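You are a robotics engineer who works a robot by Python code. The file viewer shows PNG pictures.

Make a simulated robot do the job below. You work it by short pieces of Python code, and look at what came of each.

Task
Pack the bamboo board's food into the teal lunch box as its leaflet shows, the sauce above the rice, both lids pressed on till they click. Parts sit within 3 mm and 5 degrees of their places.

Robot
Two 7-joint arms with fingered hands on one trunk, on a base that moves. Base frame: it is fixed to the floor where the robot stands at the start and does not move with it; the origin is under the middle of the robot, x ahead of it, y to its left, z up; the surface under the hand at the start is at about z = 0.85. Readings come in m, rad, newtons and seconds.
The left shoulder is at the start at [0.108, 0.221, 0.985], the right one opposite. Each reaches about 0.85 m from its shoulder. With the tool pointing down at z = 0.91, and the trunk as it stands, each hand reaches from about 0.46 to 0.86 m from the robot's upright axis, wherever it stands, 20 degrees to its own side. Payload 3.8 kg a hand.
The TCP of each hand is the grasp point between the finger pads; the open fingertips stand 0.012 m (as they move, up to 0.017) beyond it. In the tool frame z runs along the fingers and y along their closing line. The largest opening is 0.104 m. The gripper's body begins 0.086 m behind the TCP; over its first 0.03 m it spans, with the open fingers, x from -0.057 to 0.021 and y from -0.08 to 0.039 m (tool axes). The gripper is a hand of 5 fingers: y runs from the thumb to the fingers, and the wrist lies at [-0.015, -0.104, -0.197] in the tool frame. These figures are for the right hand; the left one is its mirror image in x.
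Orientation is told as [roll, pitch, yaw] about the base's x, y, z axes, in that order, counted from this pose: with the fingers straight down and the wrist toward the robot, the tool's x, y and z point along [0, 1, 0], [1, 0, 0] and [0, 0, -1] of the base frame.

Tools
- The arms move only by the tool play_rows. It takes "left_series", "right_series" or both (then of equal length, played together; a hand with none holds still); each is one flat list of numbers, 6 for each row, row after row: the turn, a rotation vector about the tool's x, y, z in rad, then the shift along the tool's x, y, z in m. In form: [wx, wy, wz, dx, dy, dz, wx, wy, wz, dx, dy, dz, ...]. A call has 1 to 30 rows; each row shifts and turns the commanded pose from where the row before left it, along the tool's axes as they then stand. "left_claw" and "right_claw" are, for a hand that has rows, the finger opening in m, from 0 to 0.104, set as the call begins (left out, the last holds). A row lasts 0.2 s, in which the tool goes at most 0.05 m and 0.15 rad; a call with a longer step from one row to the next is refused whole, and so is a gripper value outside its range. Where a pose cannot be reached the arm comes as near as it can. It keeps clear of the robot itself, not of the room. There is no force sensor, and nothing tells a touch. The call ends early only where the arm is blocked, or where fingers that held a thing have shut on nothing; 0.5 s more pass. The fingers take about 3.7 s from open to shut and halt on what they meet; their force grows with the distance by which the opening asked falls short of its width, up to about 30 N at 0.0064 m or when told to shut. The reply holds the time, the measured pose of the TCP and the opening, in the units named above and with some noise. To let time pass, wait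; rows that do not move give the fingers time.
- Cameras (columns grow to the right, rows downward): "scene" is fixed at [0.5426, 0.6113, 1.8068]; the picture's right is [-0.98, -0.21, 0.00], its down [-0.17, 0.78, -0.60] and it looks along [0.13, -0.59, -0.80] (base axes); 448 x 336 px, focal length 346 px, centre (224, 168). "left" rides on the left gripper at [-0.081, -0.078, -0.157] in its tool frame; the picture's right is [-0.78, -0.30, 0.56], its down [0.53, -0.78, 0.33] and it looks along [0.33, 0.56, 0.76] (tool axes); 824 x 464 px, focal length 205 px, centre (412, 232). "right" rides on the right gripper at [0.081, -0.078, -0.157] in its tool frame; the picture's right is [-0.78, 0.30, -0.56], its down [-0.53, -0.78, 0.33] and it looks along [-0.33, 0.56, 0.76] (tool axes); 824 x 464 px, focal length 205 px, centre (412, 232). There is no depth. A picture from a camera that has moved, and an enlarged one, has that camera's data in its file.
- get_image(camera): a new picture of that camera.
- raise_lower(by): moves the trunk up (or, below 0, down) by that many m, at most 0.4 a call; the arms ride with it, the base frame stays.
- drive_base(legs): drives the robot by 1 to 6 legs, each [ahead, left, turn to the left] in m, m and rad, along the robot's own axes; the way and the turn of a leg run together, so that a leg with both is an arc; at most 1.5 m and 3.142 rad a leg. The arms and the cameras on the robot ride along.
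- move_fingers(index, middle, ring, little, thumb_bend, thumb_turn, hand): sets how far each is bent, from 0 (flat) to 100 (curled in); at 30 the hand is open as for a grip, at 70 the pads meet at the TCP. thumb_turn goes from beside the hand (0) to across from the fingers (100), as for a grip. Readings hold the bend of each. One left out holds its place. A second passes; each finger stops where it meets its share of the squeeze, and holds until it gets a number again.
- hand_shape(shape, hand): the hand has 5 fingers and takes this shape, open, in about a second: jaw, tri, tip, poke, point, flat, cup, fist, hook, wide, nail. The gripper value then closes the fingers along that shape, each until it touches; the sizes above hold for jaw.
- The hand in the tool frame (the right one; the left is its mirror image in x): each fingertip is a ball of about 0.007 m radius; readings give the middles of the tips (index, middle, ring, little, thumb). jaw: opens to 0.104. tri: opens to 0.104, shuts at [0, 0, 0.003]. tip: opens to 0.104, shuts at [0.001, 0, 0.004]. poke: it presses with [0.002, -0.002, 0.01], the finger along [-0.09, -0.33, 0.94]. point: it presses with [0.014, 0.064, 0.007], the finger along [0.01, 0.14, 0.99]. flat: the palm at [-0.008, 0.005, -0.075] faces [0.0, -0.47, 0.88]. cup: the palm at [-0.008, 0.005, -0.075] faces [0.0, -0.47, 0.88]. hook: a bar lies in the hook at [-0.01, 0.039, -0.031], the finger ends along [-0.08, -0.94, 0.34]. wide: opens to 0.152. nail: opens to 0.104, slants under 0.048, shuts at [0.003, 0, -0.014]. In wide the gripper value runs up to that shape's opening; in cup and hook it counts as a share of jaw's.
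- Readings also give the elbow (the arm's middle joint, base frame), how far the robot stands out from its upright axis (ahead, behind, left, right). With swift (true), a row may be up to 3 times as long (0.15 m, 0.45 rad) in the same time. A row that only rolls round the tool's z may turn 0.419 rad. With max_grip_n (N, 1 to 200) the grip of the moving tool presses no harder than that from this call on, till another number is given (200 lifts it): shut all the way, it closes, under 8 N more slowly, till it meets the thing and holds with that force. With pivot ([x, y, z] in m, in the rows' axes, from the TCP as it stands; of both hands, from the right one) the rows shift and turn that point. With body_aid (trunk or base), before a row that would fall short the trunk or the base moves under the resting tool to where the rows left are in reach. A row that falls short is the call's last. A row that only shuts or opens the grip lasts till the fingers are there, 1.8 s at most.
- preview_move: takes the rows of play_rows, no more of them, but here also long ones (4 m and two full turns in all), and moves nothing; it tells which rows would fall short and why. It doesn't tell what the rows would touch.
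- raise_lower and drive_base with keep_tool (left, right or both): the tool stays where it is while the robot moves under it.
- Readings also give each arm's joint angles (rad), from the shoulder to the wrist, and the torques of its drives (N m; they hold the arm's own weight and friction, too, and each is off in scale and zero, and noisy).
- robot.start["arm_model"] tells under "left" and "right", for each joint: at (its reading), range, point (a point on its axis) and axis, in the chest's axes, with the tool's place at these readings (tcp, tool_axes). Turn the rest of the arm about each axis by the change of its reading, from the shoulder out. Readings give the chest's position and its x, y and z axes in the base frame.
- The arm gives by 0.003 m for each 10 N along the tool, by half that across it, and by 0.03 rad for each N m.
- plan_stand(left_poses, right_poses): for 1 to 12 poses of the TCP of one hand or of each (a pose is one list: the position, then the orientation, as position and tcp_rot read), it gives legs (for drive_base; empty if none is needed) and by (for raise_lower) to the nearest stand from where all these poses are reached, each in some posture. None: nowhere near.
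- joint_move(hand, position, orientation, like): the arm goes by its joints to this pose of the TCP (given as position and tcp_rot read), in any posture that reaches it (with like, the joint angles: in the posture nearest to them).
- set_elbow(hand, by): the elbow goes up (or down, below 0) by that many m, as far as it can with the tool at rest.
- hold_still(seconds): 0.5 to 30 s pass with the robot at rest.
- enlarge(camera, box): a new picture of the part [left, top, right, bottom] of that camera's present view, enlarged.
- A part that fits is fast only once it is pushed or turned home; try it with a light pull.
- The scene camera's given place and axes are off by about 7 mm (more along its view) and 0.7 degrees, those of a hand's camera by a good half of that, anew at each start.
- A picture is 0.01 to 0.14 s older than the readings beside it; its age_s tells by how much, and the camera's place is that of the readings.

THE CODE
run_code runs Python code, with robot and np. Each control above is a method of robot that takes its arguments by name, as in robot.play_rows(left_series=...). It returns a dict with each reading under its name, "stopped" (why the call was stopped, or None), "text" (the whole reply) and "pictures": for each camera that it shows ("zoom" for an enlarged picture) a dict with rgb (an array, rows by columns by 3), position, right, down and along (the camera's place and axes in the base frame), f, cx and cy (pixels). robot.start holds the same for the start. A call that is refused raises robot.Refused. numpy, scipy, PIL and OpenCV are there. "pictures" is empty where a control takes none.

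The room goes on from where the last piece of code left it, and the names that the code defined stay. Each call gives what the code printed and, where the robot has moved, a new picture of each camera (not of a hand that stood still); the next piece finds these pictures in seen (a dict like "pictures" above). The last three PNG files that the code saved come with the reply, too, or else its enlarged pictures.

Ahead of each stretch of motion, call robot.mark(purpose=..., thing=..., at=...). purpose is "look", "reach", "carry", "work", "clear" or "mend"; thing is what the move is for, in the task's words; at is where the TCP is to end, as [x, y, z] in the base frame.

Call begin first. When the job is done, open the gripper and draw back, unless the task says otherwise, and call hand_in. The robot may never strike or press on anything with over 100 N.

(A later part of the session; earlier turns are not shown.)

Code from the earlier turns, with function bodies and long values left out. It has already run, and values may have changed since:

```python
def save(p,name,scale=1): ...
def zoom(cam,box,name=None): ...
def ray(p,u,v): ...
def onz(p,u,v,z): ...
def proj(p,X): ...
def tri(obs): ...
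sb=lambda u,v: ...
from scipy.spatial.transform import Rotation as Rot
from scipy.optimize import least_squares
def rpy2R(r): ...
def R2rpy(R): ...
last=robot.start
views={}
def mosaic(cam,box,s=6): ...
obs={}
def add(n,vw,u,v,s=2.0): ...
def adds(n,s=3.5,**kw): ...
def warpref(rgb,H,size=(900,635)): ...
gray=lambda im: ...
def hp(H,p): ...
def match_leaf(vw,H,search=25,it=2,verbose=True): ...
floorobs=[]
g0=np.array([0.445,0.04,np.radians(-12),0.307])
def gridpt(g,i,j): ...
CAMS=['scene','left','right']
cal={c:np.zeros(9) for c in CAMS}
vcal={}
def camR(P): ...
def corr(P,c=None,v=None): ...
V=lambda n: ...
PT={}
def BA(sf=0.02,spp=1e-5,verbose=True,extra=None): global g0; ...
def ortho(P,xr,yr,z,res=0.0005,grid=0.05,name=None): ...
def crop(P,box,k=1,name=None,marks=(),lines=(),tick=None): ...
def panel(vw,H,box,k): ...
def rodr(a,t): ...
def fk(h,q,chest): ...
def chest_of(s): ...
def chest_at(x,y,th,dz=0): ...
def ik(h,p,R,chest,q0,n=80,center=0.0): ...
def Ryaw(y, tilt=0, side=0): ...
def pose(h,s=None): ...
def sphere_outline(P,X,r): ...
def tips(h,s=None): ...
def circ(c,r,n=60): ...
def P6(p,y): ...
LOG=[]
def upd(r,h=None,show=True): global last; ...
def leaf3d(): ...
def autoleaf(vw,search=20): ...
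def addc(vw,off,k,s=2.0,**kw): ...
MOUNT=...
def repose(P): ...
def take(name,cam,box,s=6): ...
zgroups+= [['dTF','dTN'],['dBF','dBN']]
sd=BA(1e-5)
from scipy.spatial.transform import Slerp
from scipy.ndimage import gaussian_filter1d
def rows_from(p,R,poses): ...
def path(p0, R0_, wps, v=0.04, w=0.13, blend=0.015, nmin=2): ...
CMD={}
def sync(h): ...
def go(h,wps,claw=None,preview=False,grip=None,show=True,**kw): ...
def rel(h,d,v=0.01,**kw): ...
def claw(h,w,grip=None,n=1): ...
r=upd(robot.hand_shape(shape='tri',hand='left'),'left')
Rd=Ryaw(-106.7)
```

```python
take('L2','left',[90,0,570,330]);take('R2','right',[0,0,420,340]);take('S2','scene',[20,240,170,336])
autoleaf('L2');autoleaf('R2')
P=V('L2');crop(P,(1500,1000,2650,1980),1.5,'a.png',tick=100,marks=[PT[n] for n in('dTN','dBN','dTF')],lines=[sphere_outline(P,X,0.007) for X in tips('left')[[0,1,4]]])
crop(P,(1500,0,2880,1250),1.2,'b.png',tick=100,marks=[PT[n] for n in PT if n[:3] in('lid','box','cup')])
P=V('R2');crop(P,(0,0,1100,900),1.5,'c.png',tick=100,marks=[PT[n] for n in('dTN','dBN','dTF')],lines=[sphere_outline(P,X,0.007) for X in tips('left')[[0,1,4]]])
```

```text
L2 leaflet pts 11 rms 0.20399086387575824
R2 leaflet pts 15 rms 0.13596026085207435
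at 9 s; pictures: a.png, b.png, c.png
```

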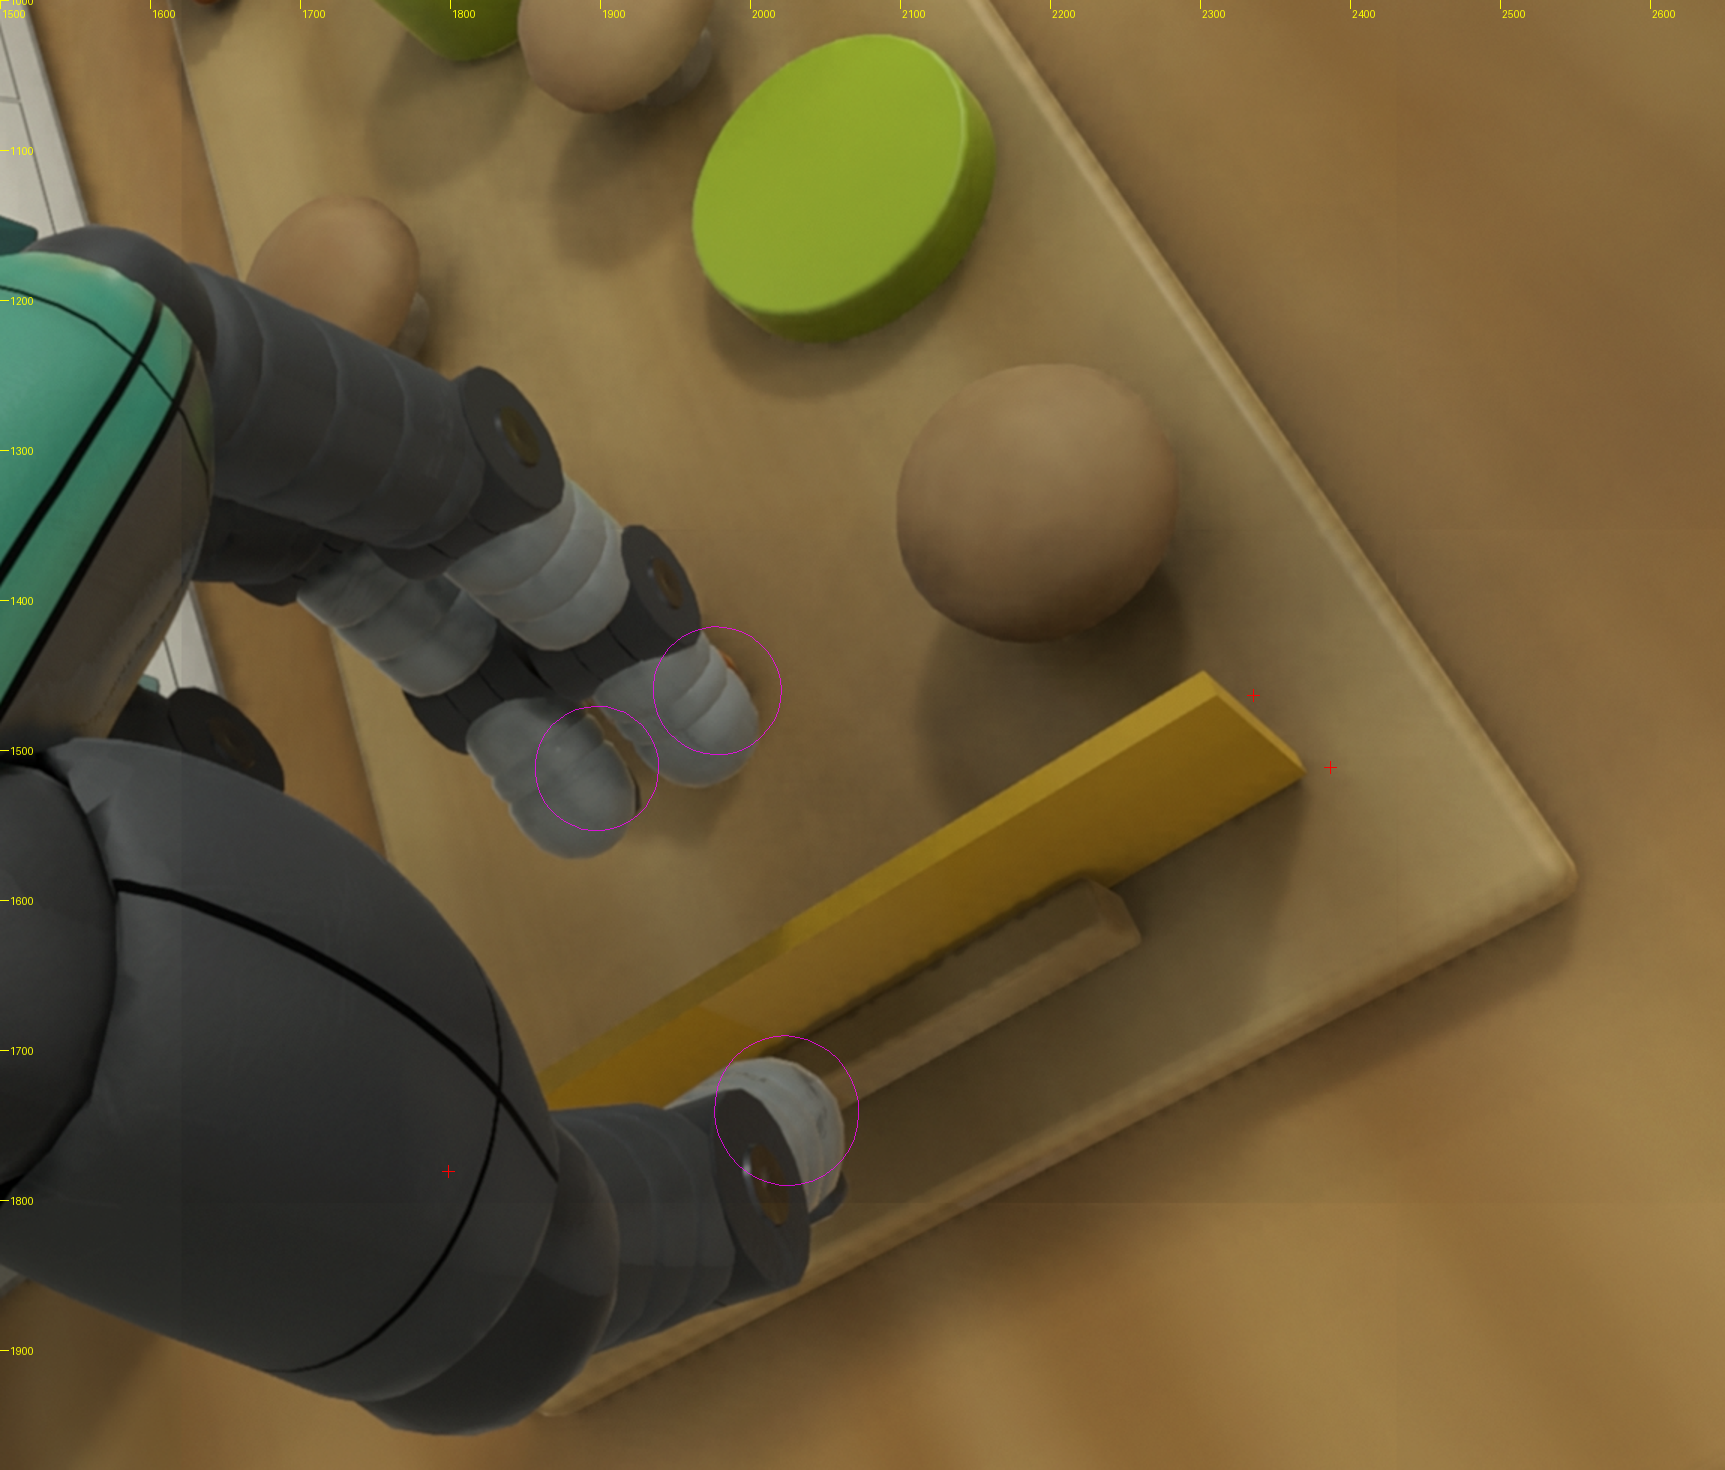

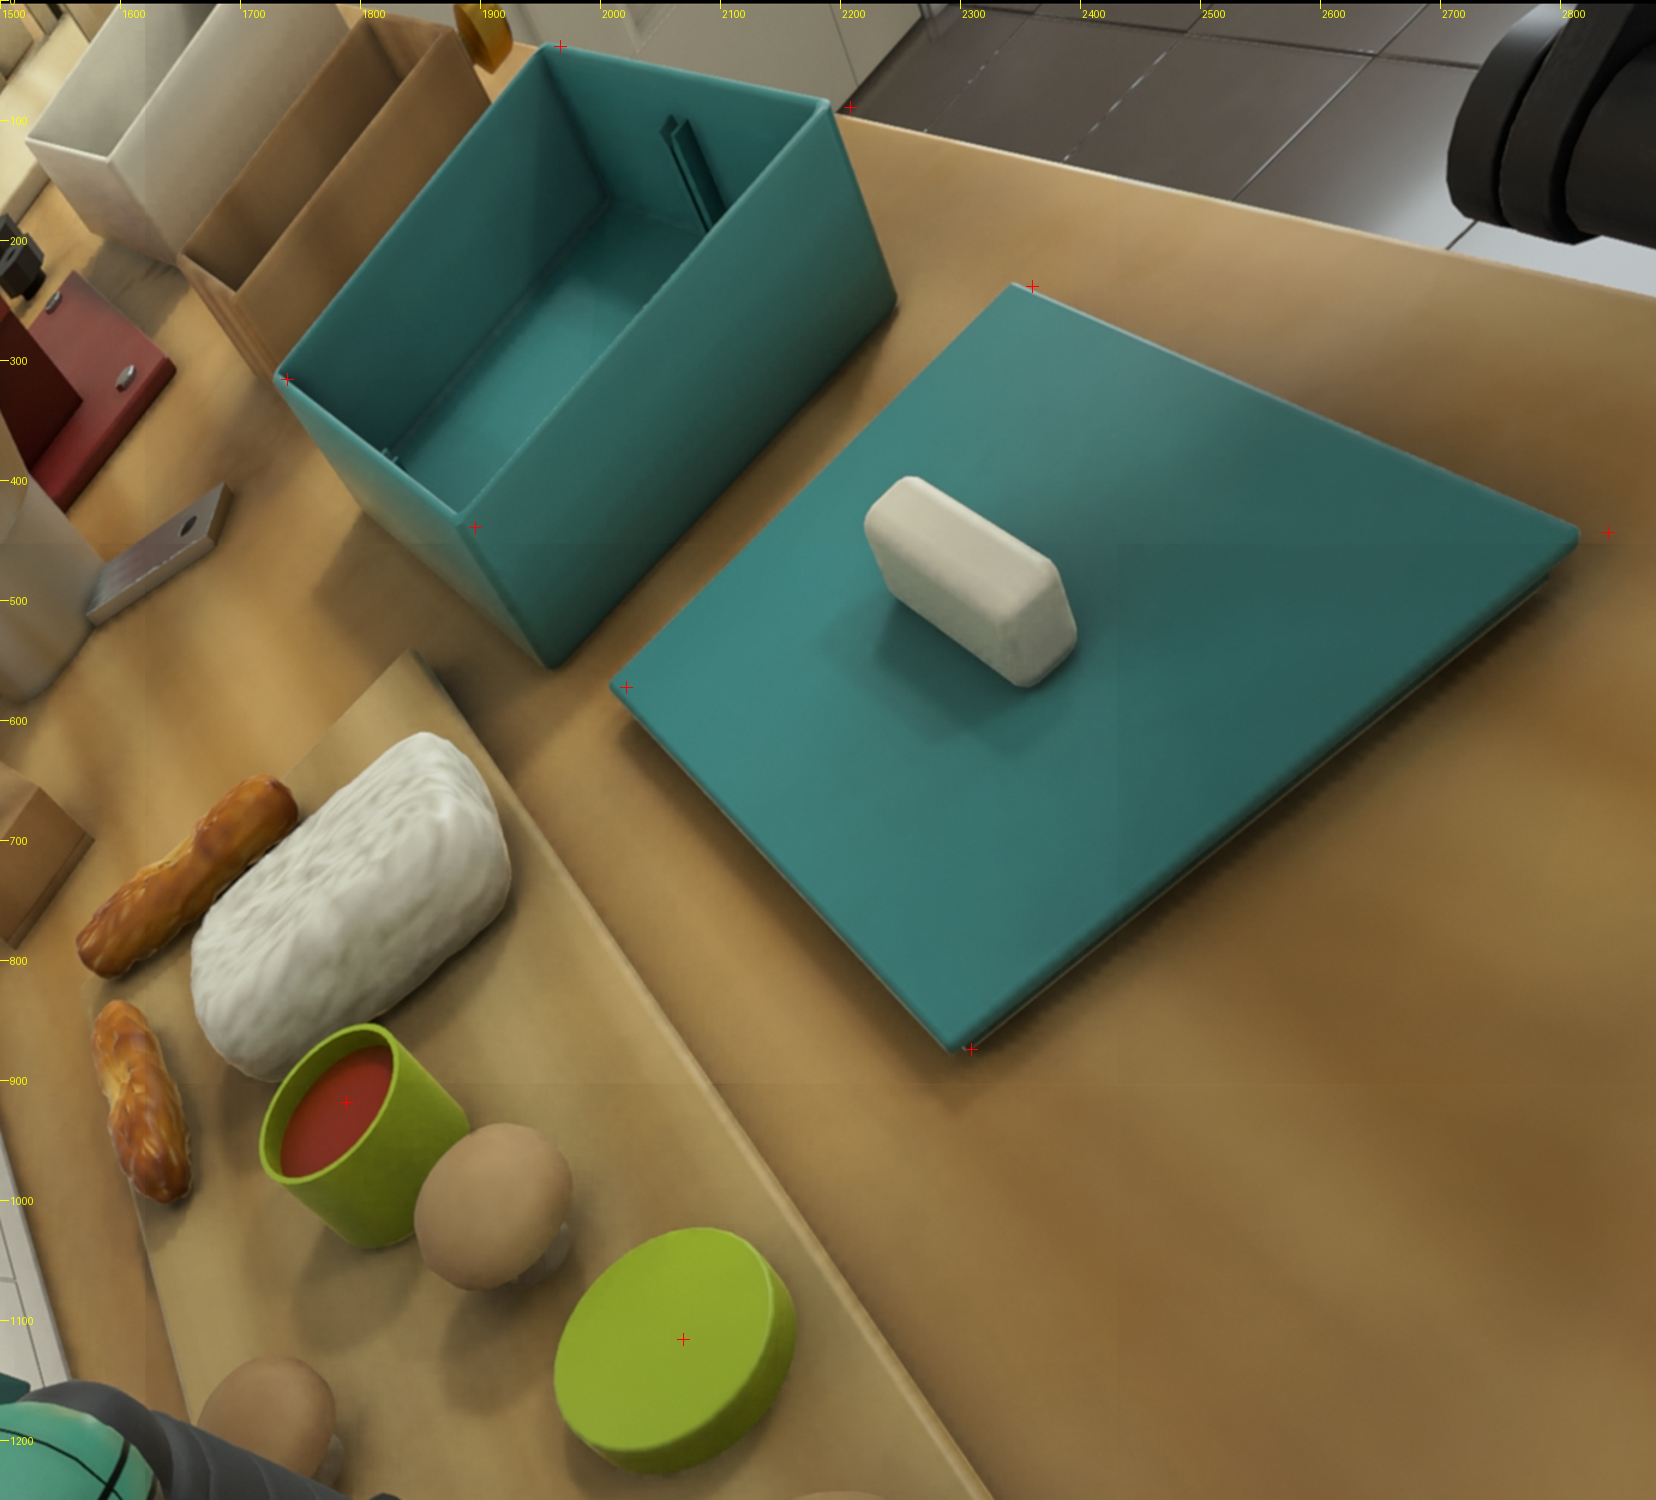

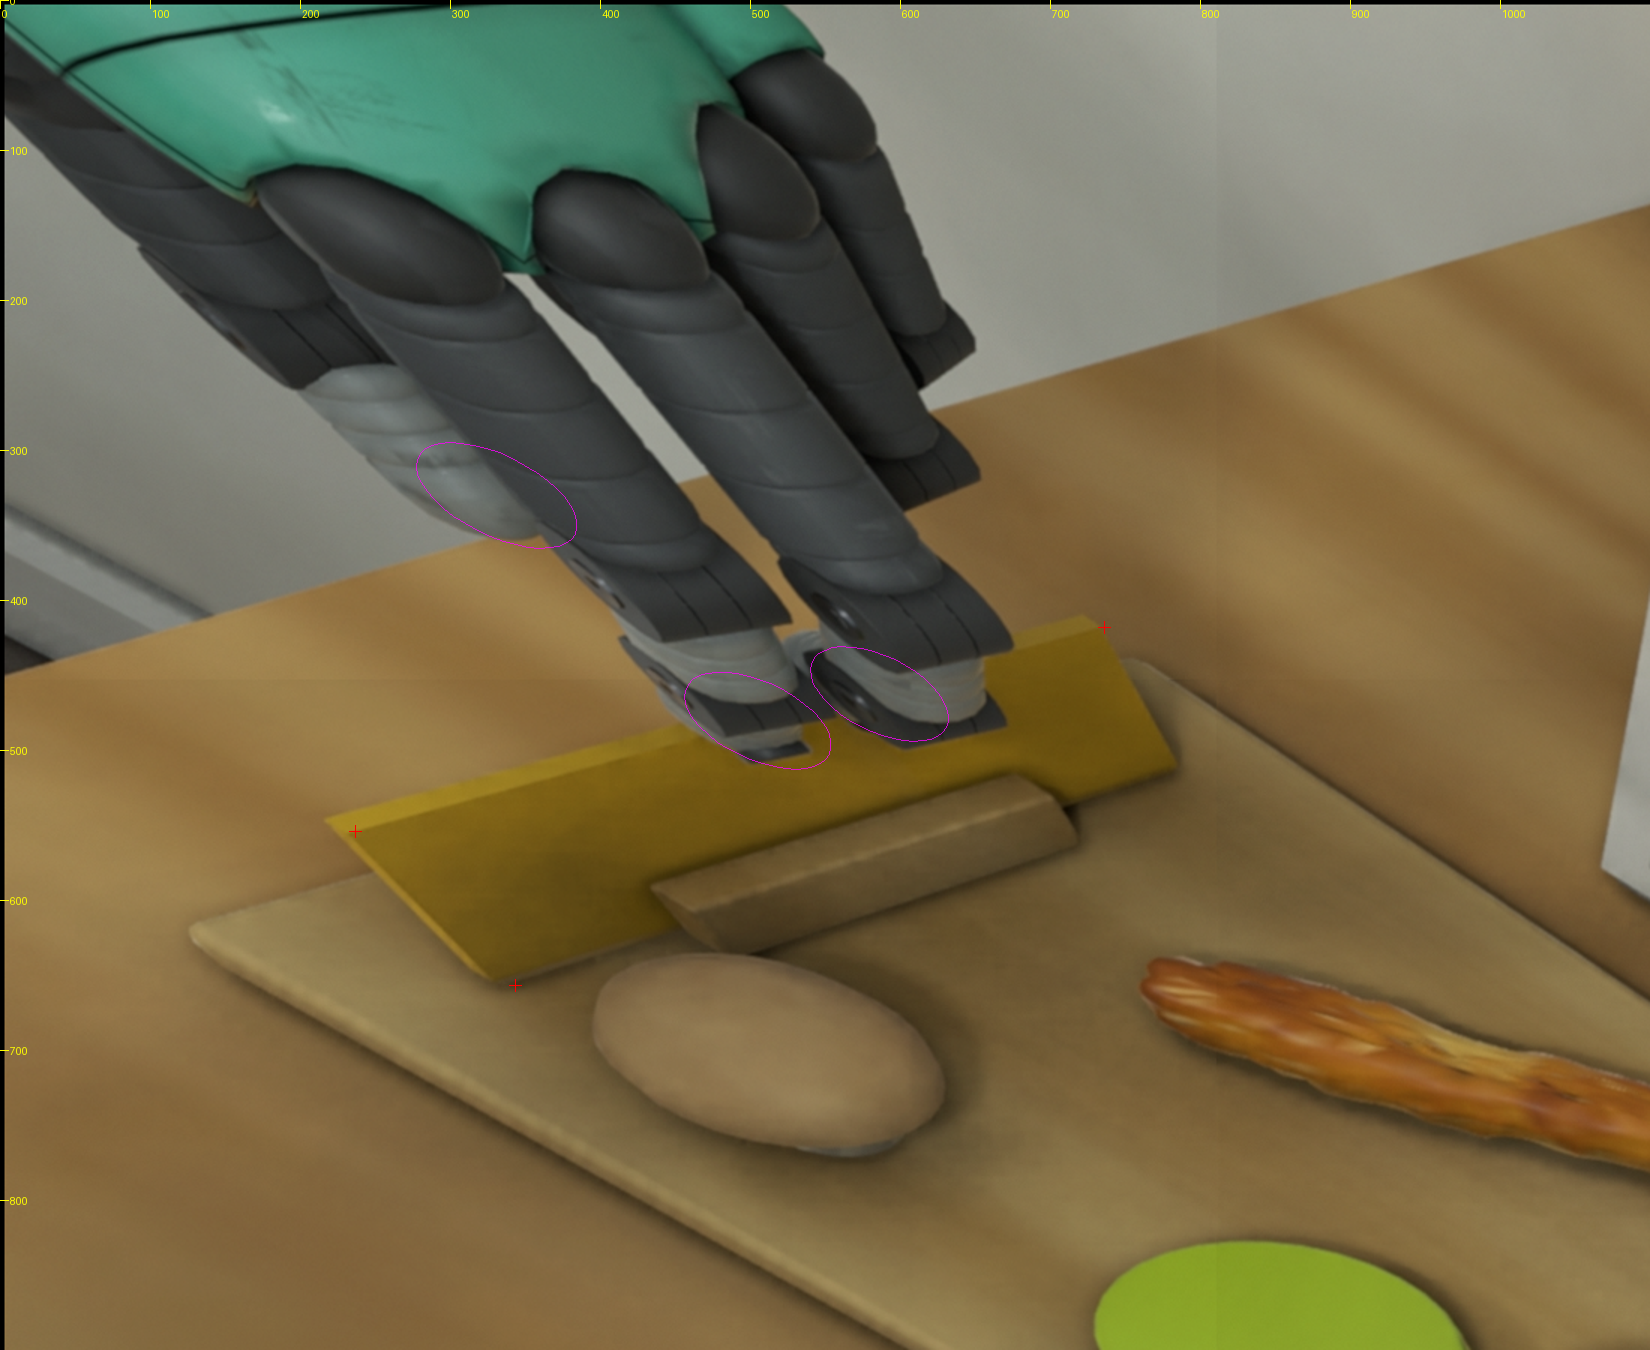

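```python
addc('L2',(1500,1000),1.5,1.5,dTN=(1211,683))
addc('L2',(1500,0),1.2,3,lidFR=(609,681),lidNR=(1013,282),lidNL=(1580,528),lidFL=(949,1043),boxFR=(273,375),boxNR=(542,42),boxNL=(829,101),boxFL=(457,521),hole=(188,526))
addc('R2',(0,0),1.5,2,dTN=(333,826),dTF=(1092,620),dBN=(497,981),dBF=(1176,765))
def addtip(vw,h,off,k,s,d):
    T=np.array(views[vw]['state'][h+'_fingertips'])
    for i,(u,v) in d.items(): tipobs.append((vw,T[i],off[0]+u/k,off[1]+v/k,s))
tipobs=[]
addtip('L2','left',(1500,1000),1.5,5,{0:(703,728),1:(578,800),4:(772,1130)})
addtip('L0','left',(0,1100),1.2,6,{0:(612,268),1:(530,332),2:(435,372),4:(872,1112)})
addtip('R0','right',(2200,1100),1.2,6,{0:(410,281),1:(495,345),2:(594,390),4:(148,1170)})
def toolcam(P,c=None):
    # the camera in its own tool frame
    mp,mR=MOUNT[P['cam']];Q=dict(P);Q['position']=mp;Q['_R']=mR;return corr(Q,c,np.zeros(6))
def BA(verbose=True,extra=None,usetips=True):
    global g0
    names=[n for n in obs if len(obs[n])>=2];vn=[v for v in views if any(v in obs[n] for n in names)]
    x0=np.concatenate([cal[c] for c in CAMS]+[vcal.get(v,np.zeros(6)) for v in vn]+[g0]+[PT[n] if n in PT else tri([(V(v),o[0],o[1]) for v,o in obs[n].items()])[0] for n in names])
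    iv=27;ig=iv+6*len(vn);ip=ig+4;idx={n:i for i,n in enumerate(names)}
    per={v:([idx[n] for n in names if v in obs[n]],np.array([obs[n][v] for n in names if v in obs[n]])) for v in vn}
    cache={}
    def res(x,show=False):
        r=[];X=x[ip:].reshape(-1,3)
        for i,c in enumerate(CAMS):
            sg=np.array([.012]*3+[.007,.007,.012,1e-5,1e-5,1e-5]) if c=='scene' else np.array([.007]*3+[.004]*3+[1e-5]*3)
            r.append(x[9*i:9*i+9]/sg)
        for k,v in enumerate(vn):
            P=views[v];i=CAMS.index(P['cam']);dv=x[iv+6*k:iv+6*k+6]
            r.append(dv/(np.array([1e-5]*6) if i==0 else np.array([.0012]*3+[.0008]*3)))
            key=(v,x[9*i:9*i+9].tobytes(),dv.tobytes())
            if key not in cache: cache[key]=corr(P,x[9*i:9*i+9],dv)
            Q=cache[key];ii,o=per[v]
            e=proj(Q,X[ii])-o[:,:2];r.append((e/o[:,2:3]).ravel())
            if show: print(v,'rms',np.sqrt((e**2).mean()).round(2),(dv*1000).round(1),[(names[a],b.round(1)) for a,b,s in zip(ii,e,o[:,2]) if np.abs(b).max()>2.5*s])
            for w,a,b,u,vv in floorobs:
                if w==v: r.append((proj(Q,gridpt(x[ig:ig+4],a,b))-[u,vv])/4.0)
        if usetips:
            for w,T,u,vv,s in tipobs:
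                i=CAMS.index(views[w]['cam']);key=(w,x[9*i:9*i+9].tobytes())
                if key not in cache: cache[key]=toolcam(views[w],x[9*i:9*i+9])
                e=proj(cache[key],T)-[u,vv];r.append(e/s)
        for g in zgroups:
            z=np.array([X[idx[n],2] for n in g if n in idx])
            if len(z)>1: r.append((z-z.mean())/0.0004)
        if extra: r.append(np.array(extra({n:X[idx[n]] for n in names})))
        return np.concatenate(r)
    s=least_squares(res,x0,loss='soft_l1',f_scale=2.0,x_scale=0.01,max_nfev=25)
    x=s.x;sd=np.sqrt(np.diag(np.linalg.inv(s.jac.T@s.jac)))
    for i,c in enumerate(CAMS):
        cal[c]=x[9*i:9*i+9].copy()
        if verbose: print(c,cal[c][:6],' sd',sd[9*i:9*i+6])
    for k,v in enumerate(vn): vcal[v]=x[iv+6*k:iv+6*k+6].copy()
    g0=x[ig:ig+4].copy()
    for n in names: PT[n]=x[ip+3*idx[n]:ip+3*idx[n]+3].copy()
    if verbose:
        print('cost',s.cost,'n',len(s.fun));res(x,True)
        print('tips',[(w,(proj(toolcam(views[w]),T)-[u,vv]).round(0).tolist()) for w,T,u,vv,s_ in tipobs])
    return {n:sd[ip+3*idx[n]:ip+3*idx[n]+3] for n in names}
for ut in(False,True):
    sd=BA(usetips=ut)
    for n in('dTF','dTN','dBN','boxFR','boxNR','boxFL','boxNL','lidFL'): print(n,PT[n],sd[n])
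```

```text
scene [ 0.0025  0.0176  0.0012  0.0002 -0.006  -0.0044]  sd [0.0015 0.0022 0.0026 0.0021 0.0024 0.0032]
left [ 0.0014 -0.0055  0.0027  0.0001  0.0018 -0.0003]  sd [0.0019 0.0015 0.0023 0.0017 0.0013 0.0023]
right [-0.0026 -0.0024 -0.0051 -0.0013 -0.0004  0.007 ]  sd [0.0021 0.0017 0.0024 0.002  0.0016 0.0025]
cost 24.811967213552414 n 534
S0 rms 0.61 [ 0.  0.  0.  0. -0. -0.] []
L0 rms 0.74 [ 0.1  0.3 -0.2 -0.2 -0.1 -0.5] []
R0 rms 0.79 [-0.4 -1.4  0.3 -0.1  0.1 -0.2] []
L1 rms 0.54 [ 0.2 -0.7 -0.3 -0.2  0.   0.1] []
R1 rms 0.36 [ 0.6  0.3 -0.1  0.4  0.2 -0.4] []
L2 rms 0.46 [-0.3  0.3  0.6  0.4  0.2  0.4] []
R2 rms 0.28 [-0.2  0.9 -0.4 -0.3 -0.3  0.9] []
tips [('L2', [-3.0, -16.0]), ('L2', [1.0, -12.0]), ('L2', [-4.0, -3.0]), ('L0', [-8.0, -10.0]), ('L0', [-1.0, -12.0]), ('L0', [-6.0, -9.0]), ('L0', [-16.0, -22.0]), ('R0', [-2.0, -12.0]), ('R0', [-4.0, -18.0]), ('R0', [-9.0, -9.0]), ('R0', [0.0, -31.0])]
dTF [0.9265 0.3709 0.8924] [0.001  0.001  0.0029]
dTN [0.8178 0.4035 0.8924] [0.0009 0.0009 0.0029]
dBN [0.8179 0.402  0.8599] [0.001  0.001  0.0029]
boxFR [ 0.6342 -0.1047  0.8942] [0.0013 0.0012 0.0029]
boxNR [ 0.5183 -0.0803  0.8942] [0.0014 0.0013 0.0029]
boxFL [0.6712 0.0706 0.8944] [0.001  0.0009 0.0029]
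boxNL [0.5553 0.0952 0.8942] [0.0011 0.0011 0.0029]
lidFL [0.7226 0.2861 0.8578] [0.0008 0.0009 0.0029]
scene [ 0.0024  0.0171  0.0005 -0.0009 -0.0066 -0.0006]  sd [0.0015 0.0018 0.0018 0.0018 0.0018 0.0015]
left [ 0.0009 -0.0057  0.0022 -0.0006  0.0001  0.0008]  sd [0.0015 0.0013 0.0016 0.0004 0.0005 0.0009]
right [-0.0024 -0.003  -0.0061 -0.0016 -0.0029  0.0086]  sd [0.0018 0.0015 0.0015 0.0005 0.0006 0.001 ]
cost 34.38538139195076 n 556
S0 rms 0.62 [ 0.  0.  0. -0. -0. -0.] []
L0 rms 0.74 [ 0.1  0.4 -0.2  0.1 -0.3 -0.2] []
R0 rms 0.81 [-0.2 -1.   0.4  0.2 -0.1 -0.3] []
L1 rms 0.58 [-0.2 -0.4 -0.2  0.4  0.6  0.2] []
R1 rms 0.4 [ 0.4  0.3 -0.2  0.3  0.5 -0.6] []
L2 rms 0.45 [-0.4 -0.1  0.3 -0.2  0.9 -0.1] []
R2 rms 0.25 [-0.4  0.8 -0.5 -0.3 -0.   0.7] []
tips [('L2', [2.0, -5.0]), ('L2', [5.0, -2.0]), ('L2', [1.0, 10.0]), ('L0', [-4.0, -1.0]), ('L0', [2.0, -4.0]), ('L0', [-3.0, -1.0]), ('L0', [-10.0, -6.0]), ('R0', [0.0, 2.0]), ('R0', [-1.0, -5.0]), ('R0', [-5.0, 5.0]), ('R0', [1.0, -5.0])]
dTF [0.9265 0.3699 0.8939] [0.001  0.0008 0.0012]
dTN [0.8182 0.4023 0.8939] [0.0008 0.0007 0.0011]
dBN [0.8184 0.4009 0.8616] [0.0009 0.0008 0.0013]
boxFR [ 0.636  -0.1037  0.8957] [0.0008 0.0008 0.0012]
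boxNR [ 0.5205 -0.0796  0.8957] [0.0008 0.0008 0.0012]
boxFL [0.6727 0.0709 0.8958] [0.0007 0.0006 0.0011]
boxNL [0.5573 0.0952 0.8957] [0.0007 0.0007 0.0011]
lidFL [0.7236 0.2853 0.8595] [0.0007 0.0007 0.0011]
at 9 s; pictures: none, as the robot has not moved
```

```python
tipobs=[(w,T,u,v,s*2.5) for w,T,u,v,s in tipobs]
def extra(X):
    d=lambda a,b:np.linalg.norm(X[a]-X[b])
    return [(d('lidFR','lidFL')+d('lidNR','lidNL')+d('boxFR','boxFL')+d('boxNR','boxNL'))/4/0.0005-0.1798/0.0005]
sd=BA(verbose=False,extra=extra)
cD=(PT['dTF']+PT['dTN'])/2;dv=PT['dTF']-PT['dTN'];print(cD,np.degrees(np.arctan2(dv[1],dv[0])),np.linalg.norm(dv),PT['dBN'])
go('left',[(cD+[-0.0005,-0.0005,-0.0065],Ryaw(-106.5))],claw=0.016,v=0.012)
claw('left',0.0,grip=20)
take('L3','left',[330,180,560,345]);P=V('L3');crop(P,(0,0,1380,990),1.2,'a.png',tick=100,marks=[PT[n] for n in('dTN','dBN','dTF')])
```

```text
[0.8724 0.3868 0.8935] -16.64867397840103 0.11332573030096177 [0.8183 0.4016 0.8611]
left [0.8742 0.3867 0.8882] [   0.06   -0.11 -106.97] w 0.014 bend [64.0, 64.0, 95.0, 96.0, 65.0, 100.0] t 10.3
  rows 4 err mm [2.3 0.4 1.2] deg [-0.13 -0.02 -0.47] tq [16.01, 1.57, 4.38, 4.42, 0.84, -0.09, -0.05]
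left [0.8733 0.3859 0.8882] [  -0.06   -0.11 -106.97] w 0.0 bend [67.0, 71.0, 96.0, 98.0, 70.0, 100.0] t 11.4
  tips [[-0.0082, 0.0035, 0.0045], [0.0084, 0.0043, 0.0031], [0.0259, -0.0067, -0.0572], [0.0357, -0.0083, -0.0643], [-0.0007, -0.0087, 0.0029]]
at 11 s; pictures: scene, left, a.png
```

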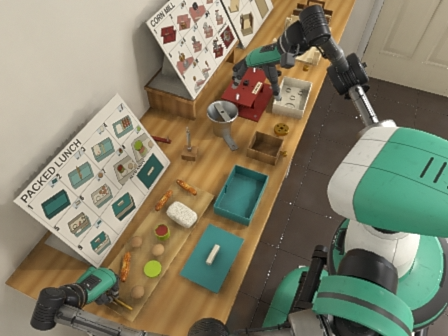

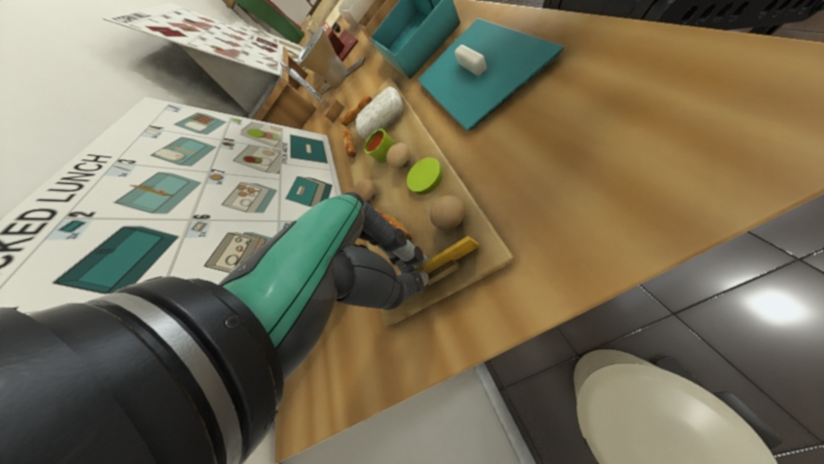

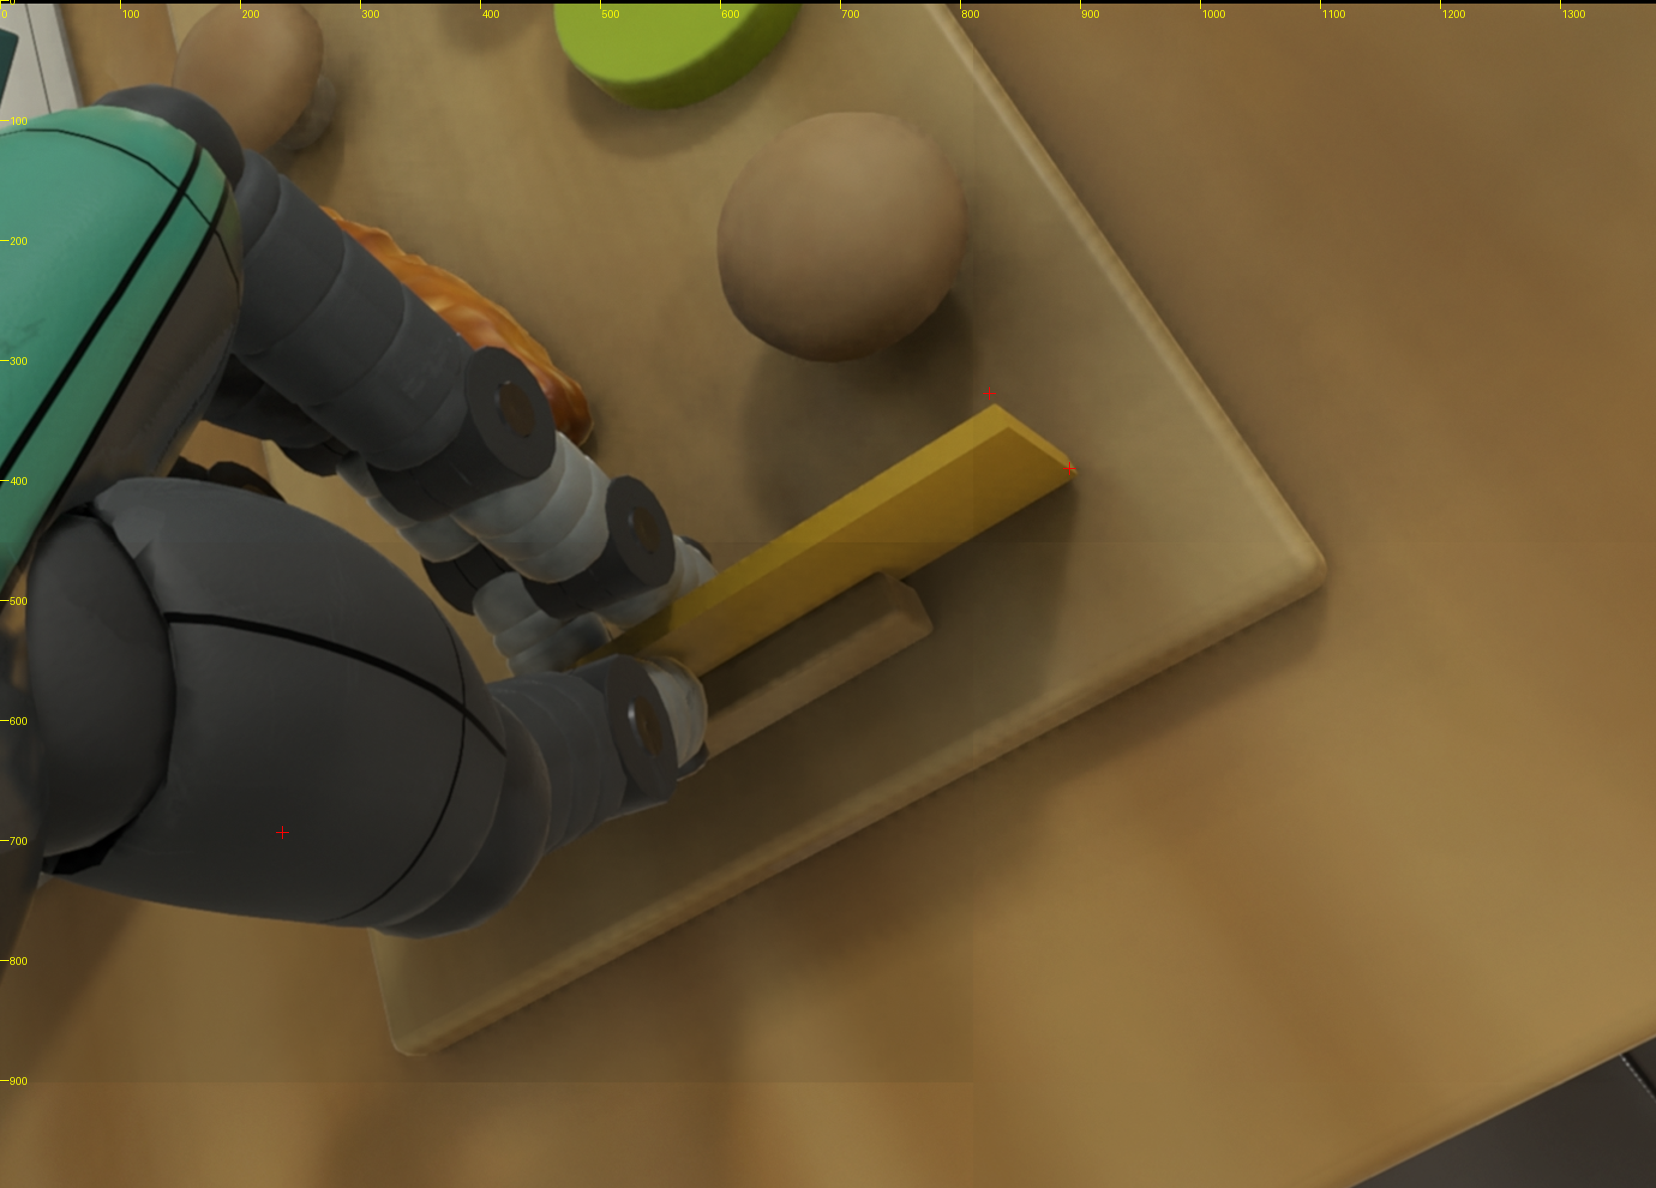

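```python
def boxframe():
    c=np.mean([PT['box'+k] for k in('FR','NR','FL','NL')],0)
    a=PT['boxFL']-PT['boxFR']+PT['boxNL']-PT['boxNR'];b=PT['boxFL']-PT['boxNL']+PT['boxFR']-PT['boxNR']
    return c,np.degrees(0.7*(np.arctan2(a[1],a[0])-np.pi/2)+0.3*np.arctan2(b[1],b[0]))
cB,aB=boxframe();print(cB,aB)
robot.mark(purpose='carry',thing='divider',at=[cB[0],cB[1],0.882])
p,R=CMD['left'];Rb=Ryaw(aB-90+0.15)
go('left',[(p+[0,0,0.022],R,0.012),(p+[-0.01,-0.01,0.065],R),((cB[0]+0.01,cB[1]+0.015,0.95),Rb),((cB[0]-0.0005,cB[1]-0.0015,0.928),Rb)],blend=0.015)
take('L4','left',[100,0,600,400]);take('R4','right',[10,0,420,345]);take('S4','scene',[200,150,280,230])
autoleaf('L4');autoleaf('R4')
P=V('L4');crop(P,(1300,900,2900,2400),1.1,'a.png',tick=100,marks=[PT[n] for n in PT if n[:3] in('lid','box')])
P=V('R4');crop(P,(1000,1300,2050,2060),1.6,'b.png',tick=100,marks=[PT[n] for n in PT if n[:3] in('lid','box')])
P=V('S4');crop(P,(0,0,480,480),3,'c.png',tick=50,marks=[PT[n] for n in PT if n[:3] in('lid','box')])
```

```text
[ 0.5959 -0.0047  0.8953] -11.875408808331514
left [ 0.5953 -0.0035  0.928 ] [   0.29    0.   -101.93] w 0.0 bend [69.0, 70.0, 100.0, 100.0, 70.0, 100.0] t 15.5
  rows 18 err mm [-0.1  2.7  0. ] deg [-0.06 -0.28 -0.2 ] tq [13.59, -2.15, 7.74, 2.28, 0.22, 0.77, -0.12]
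L4 leaflet pts 0 rms None
R4 leaflet pts 15 rms 0.1354333261995142
at 15 s; pictures: scene, left, a.png, b.png, c.png
```

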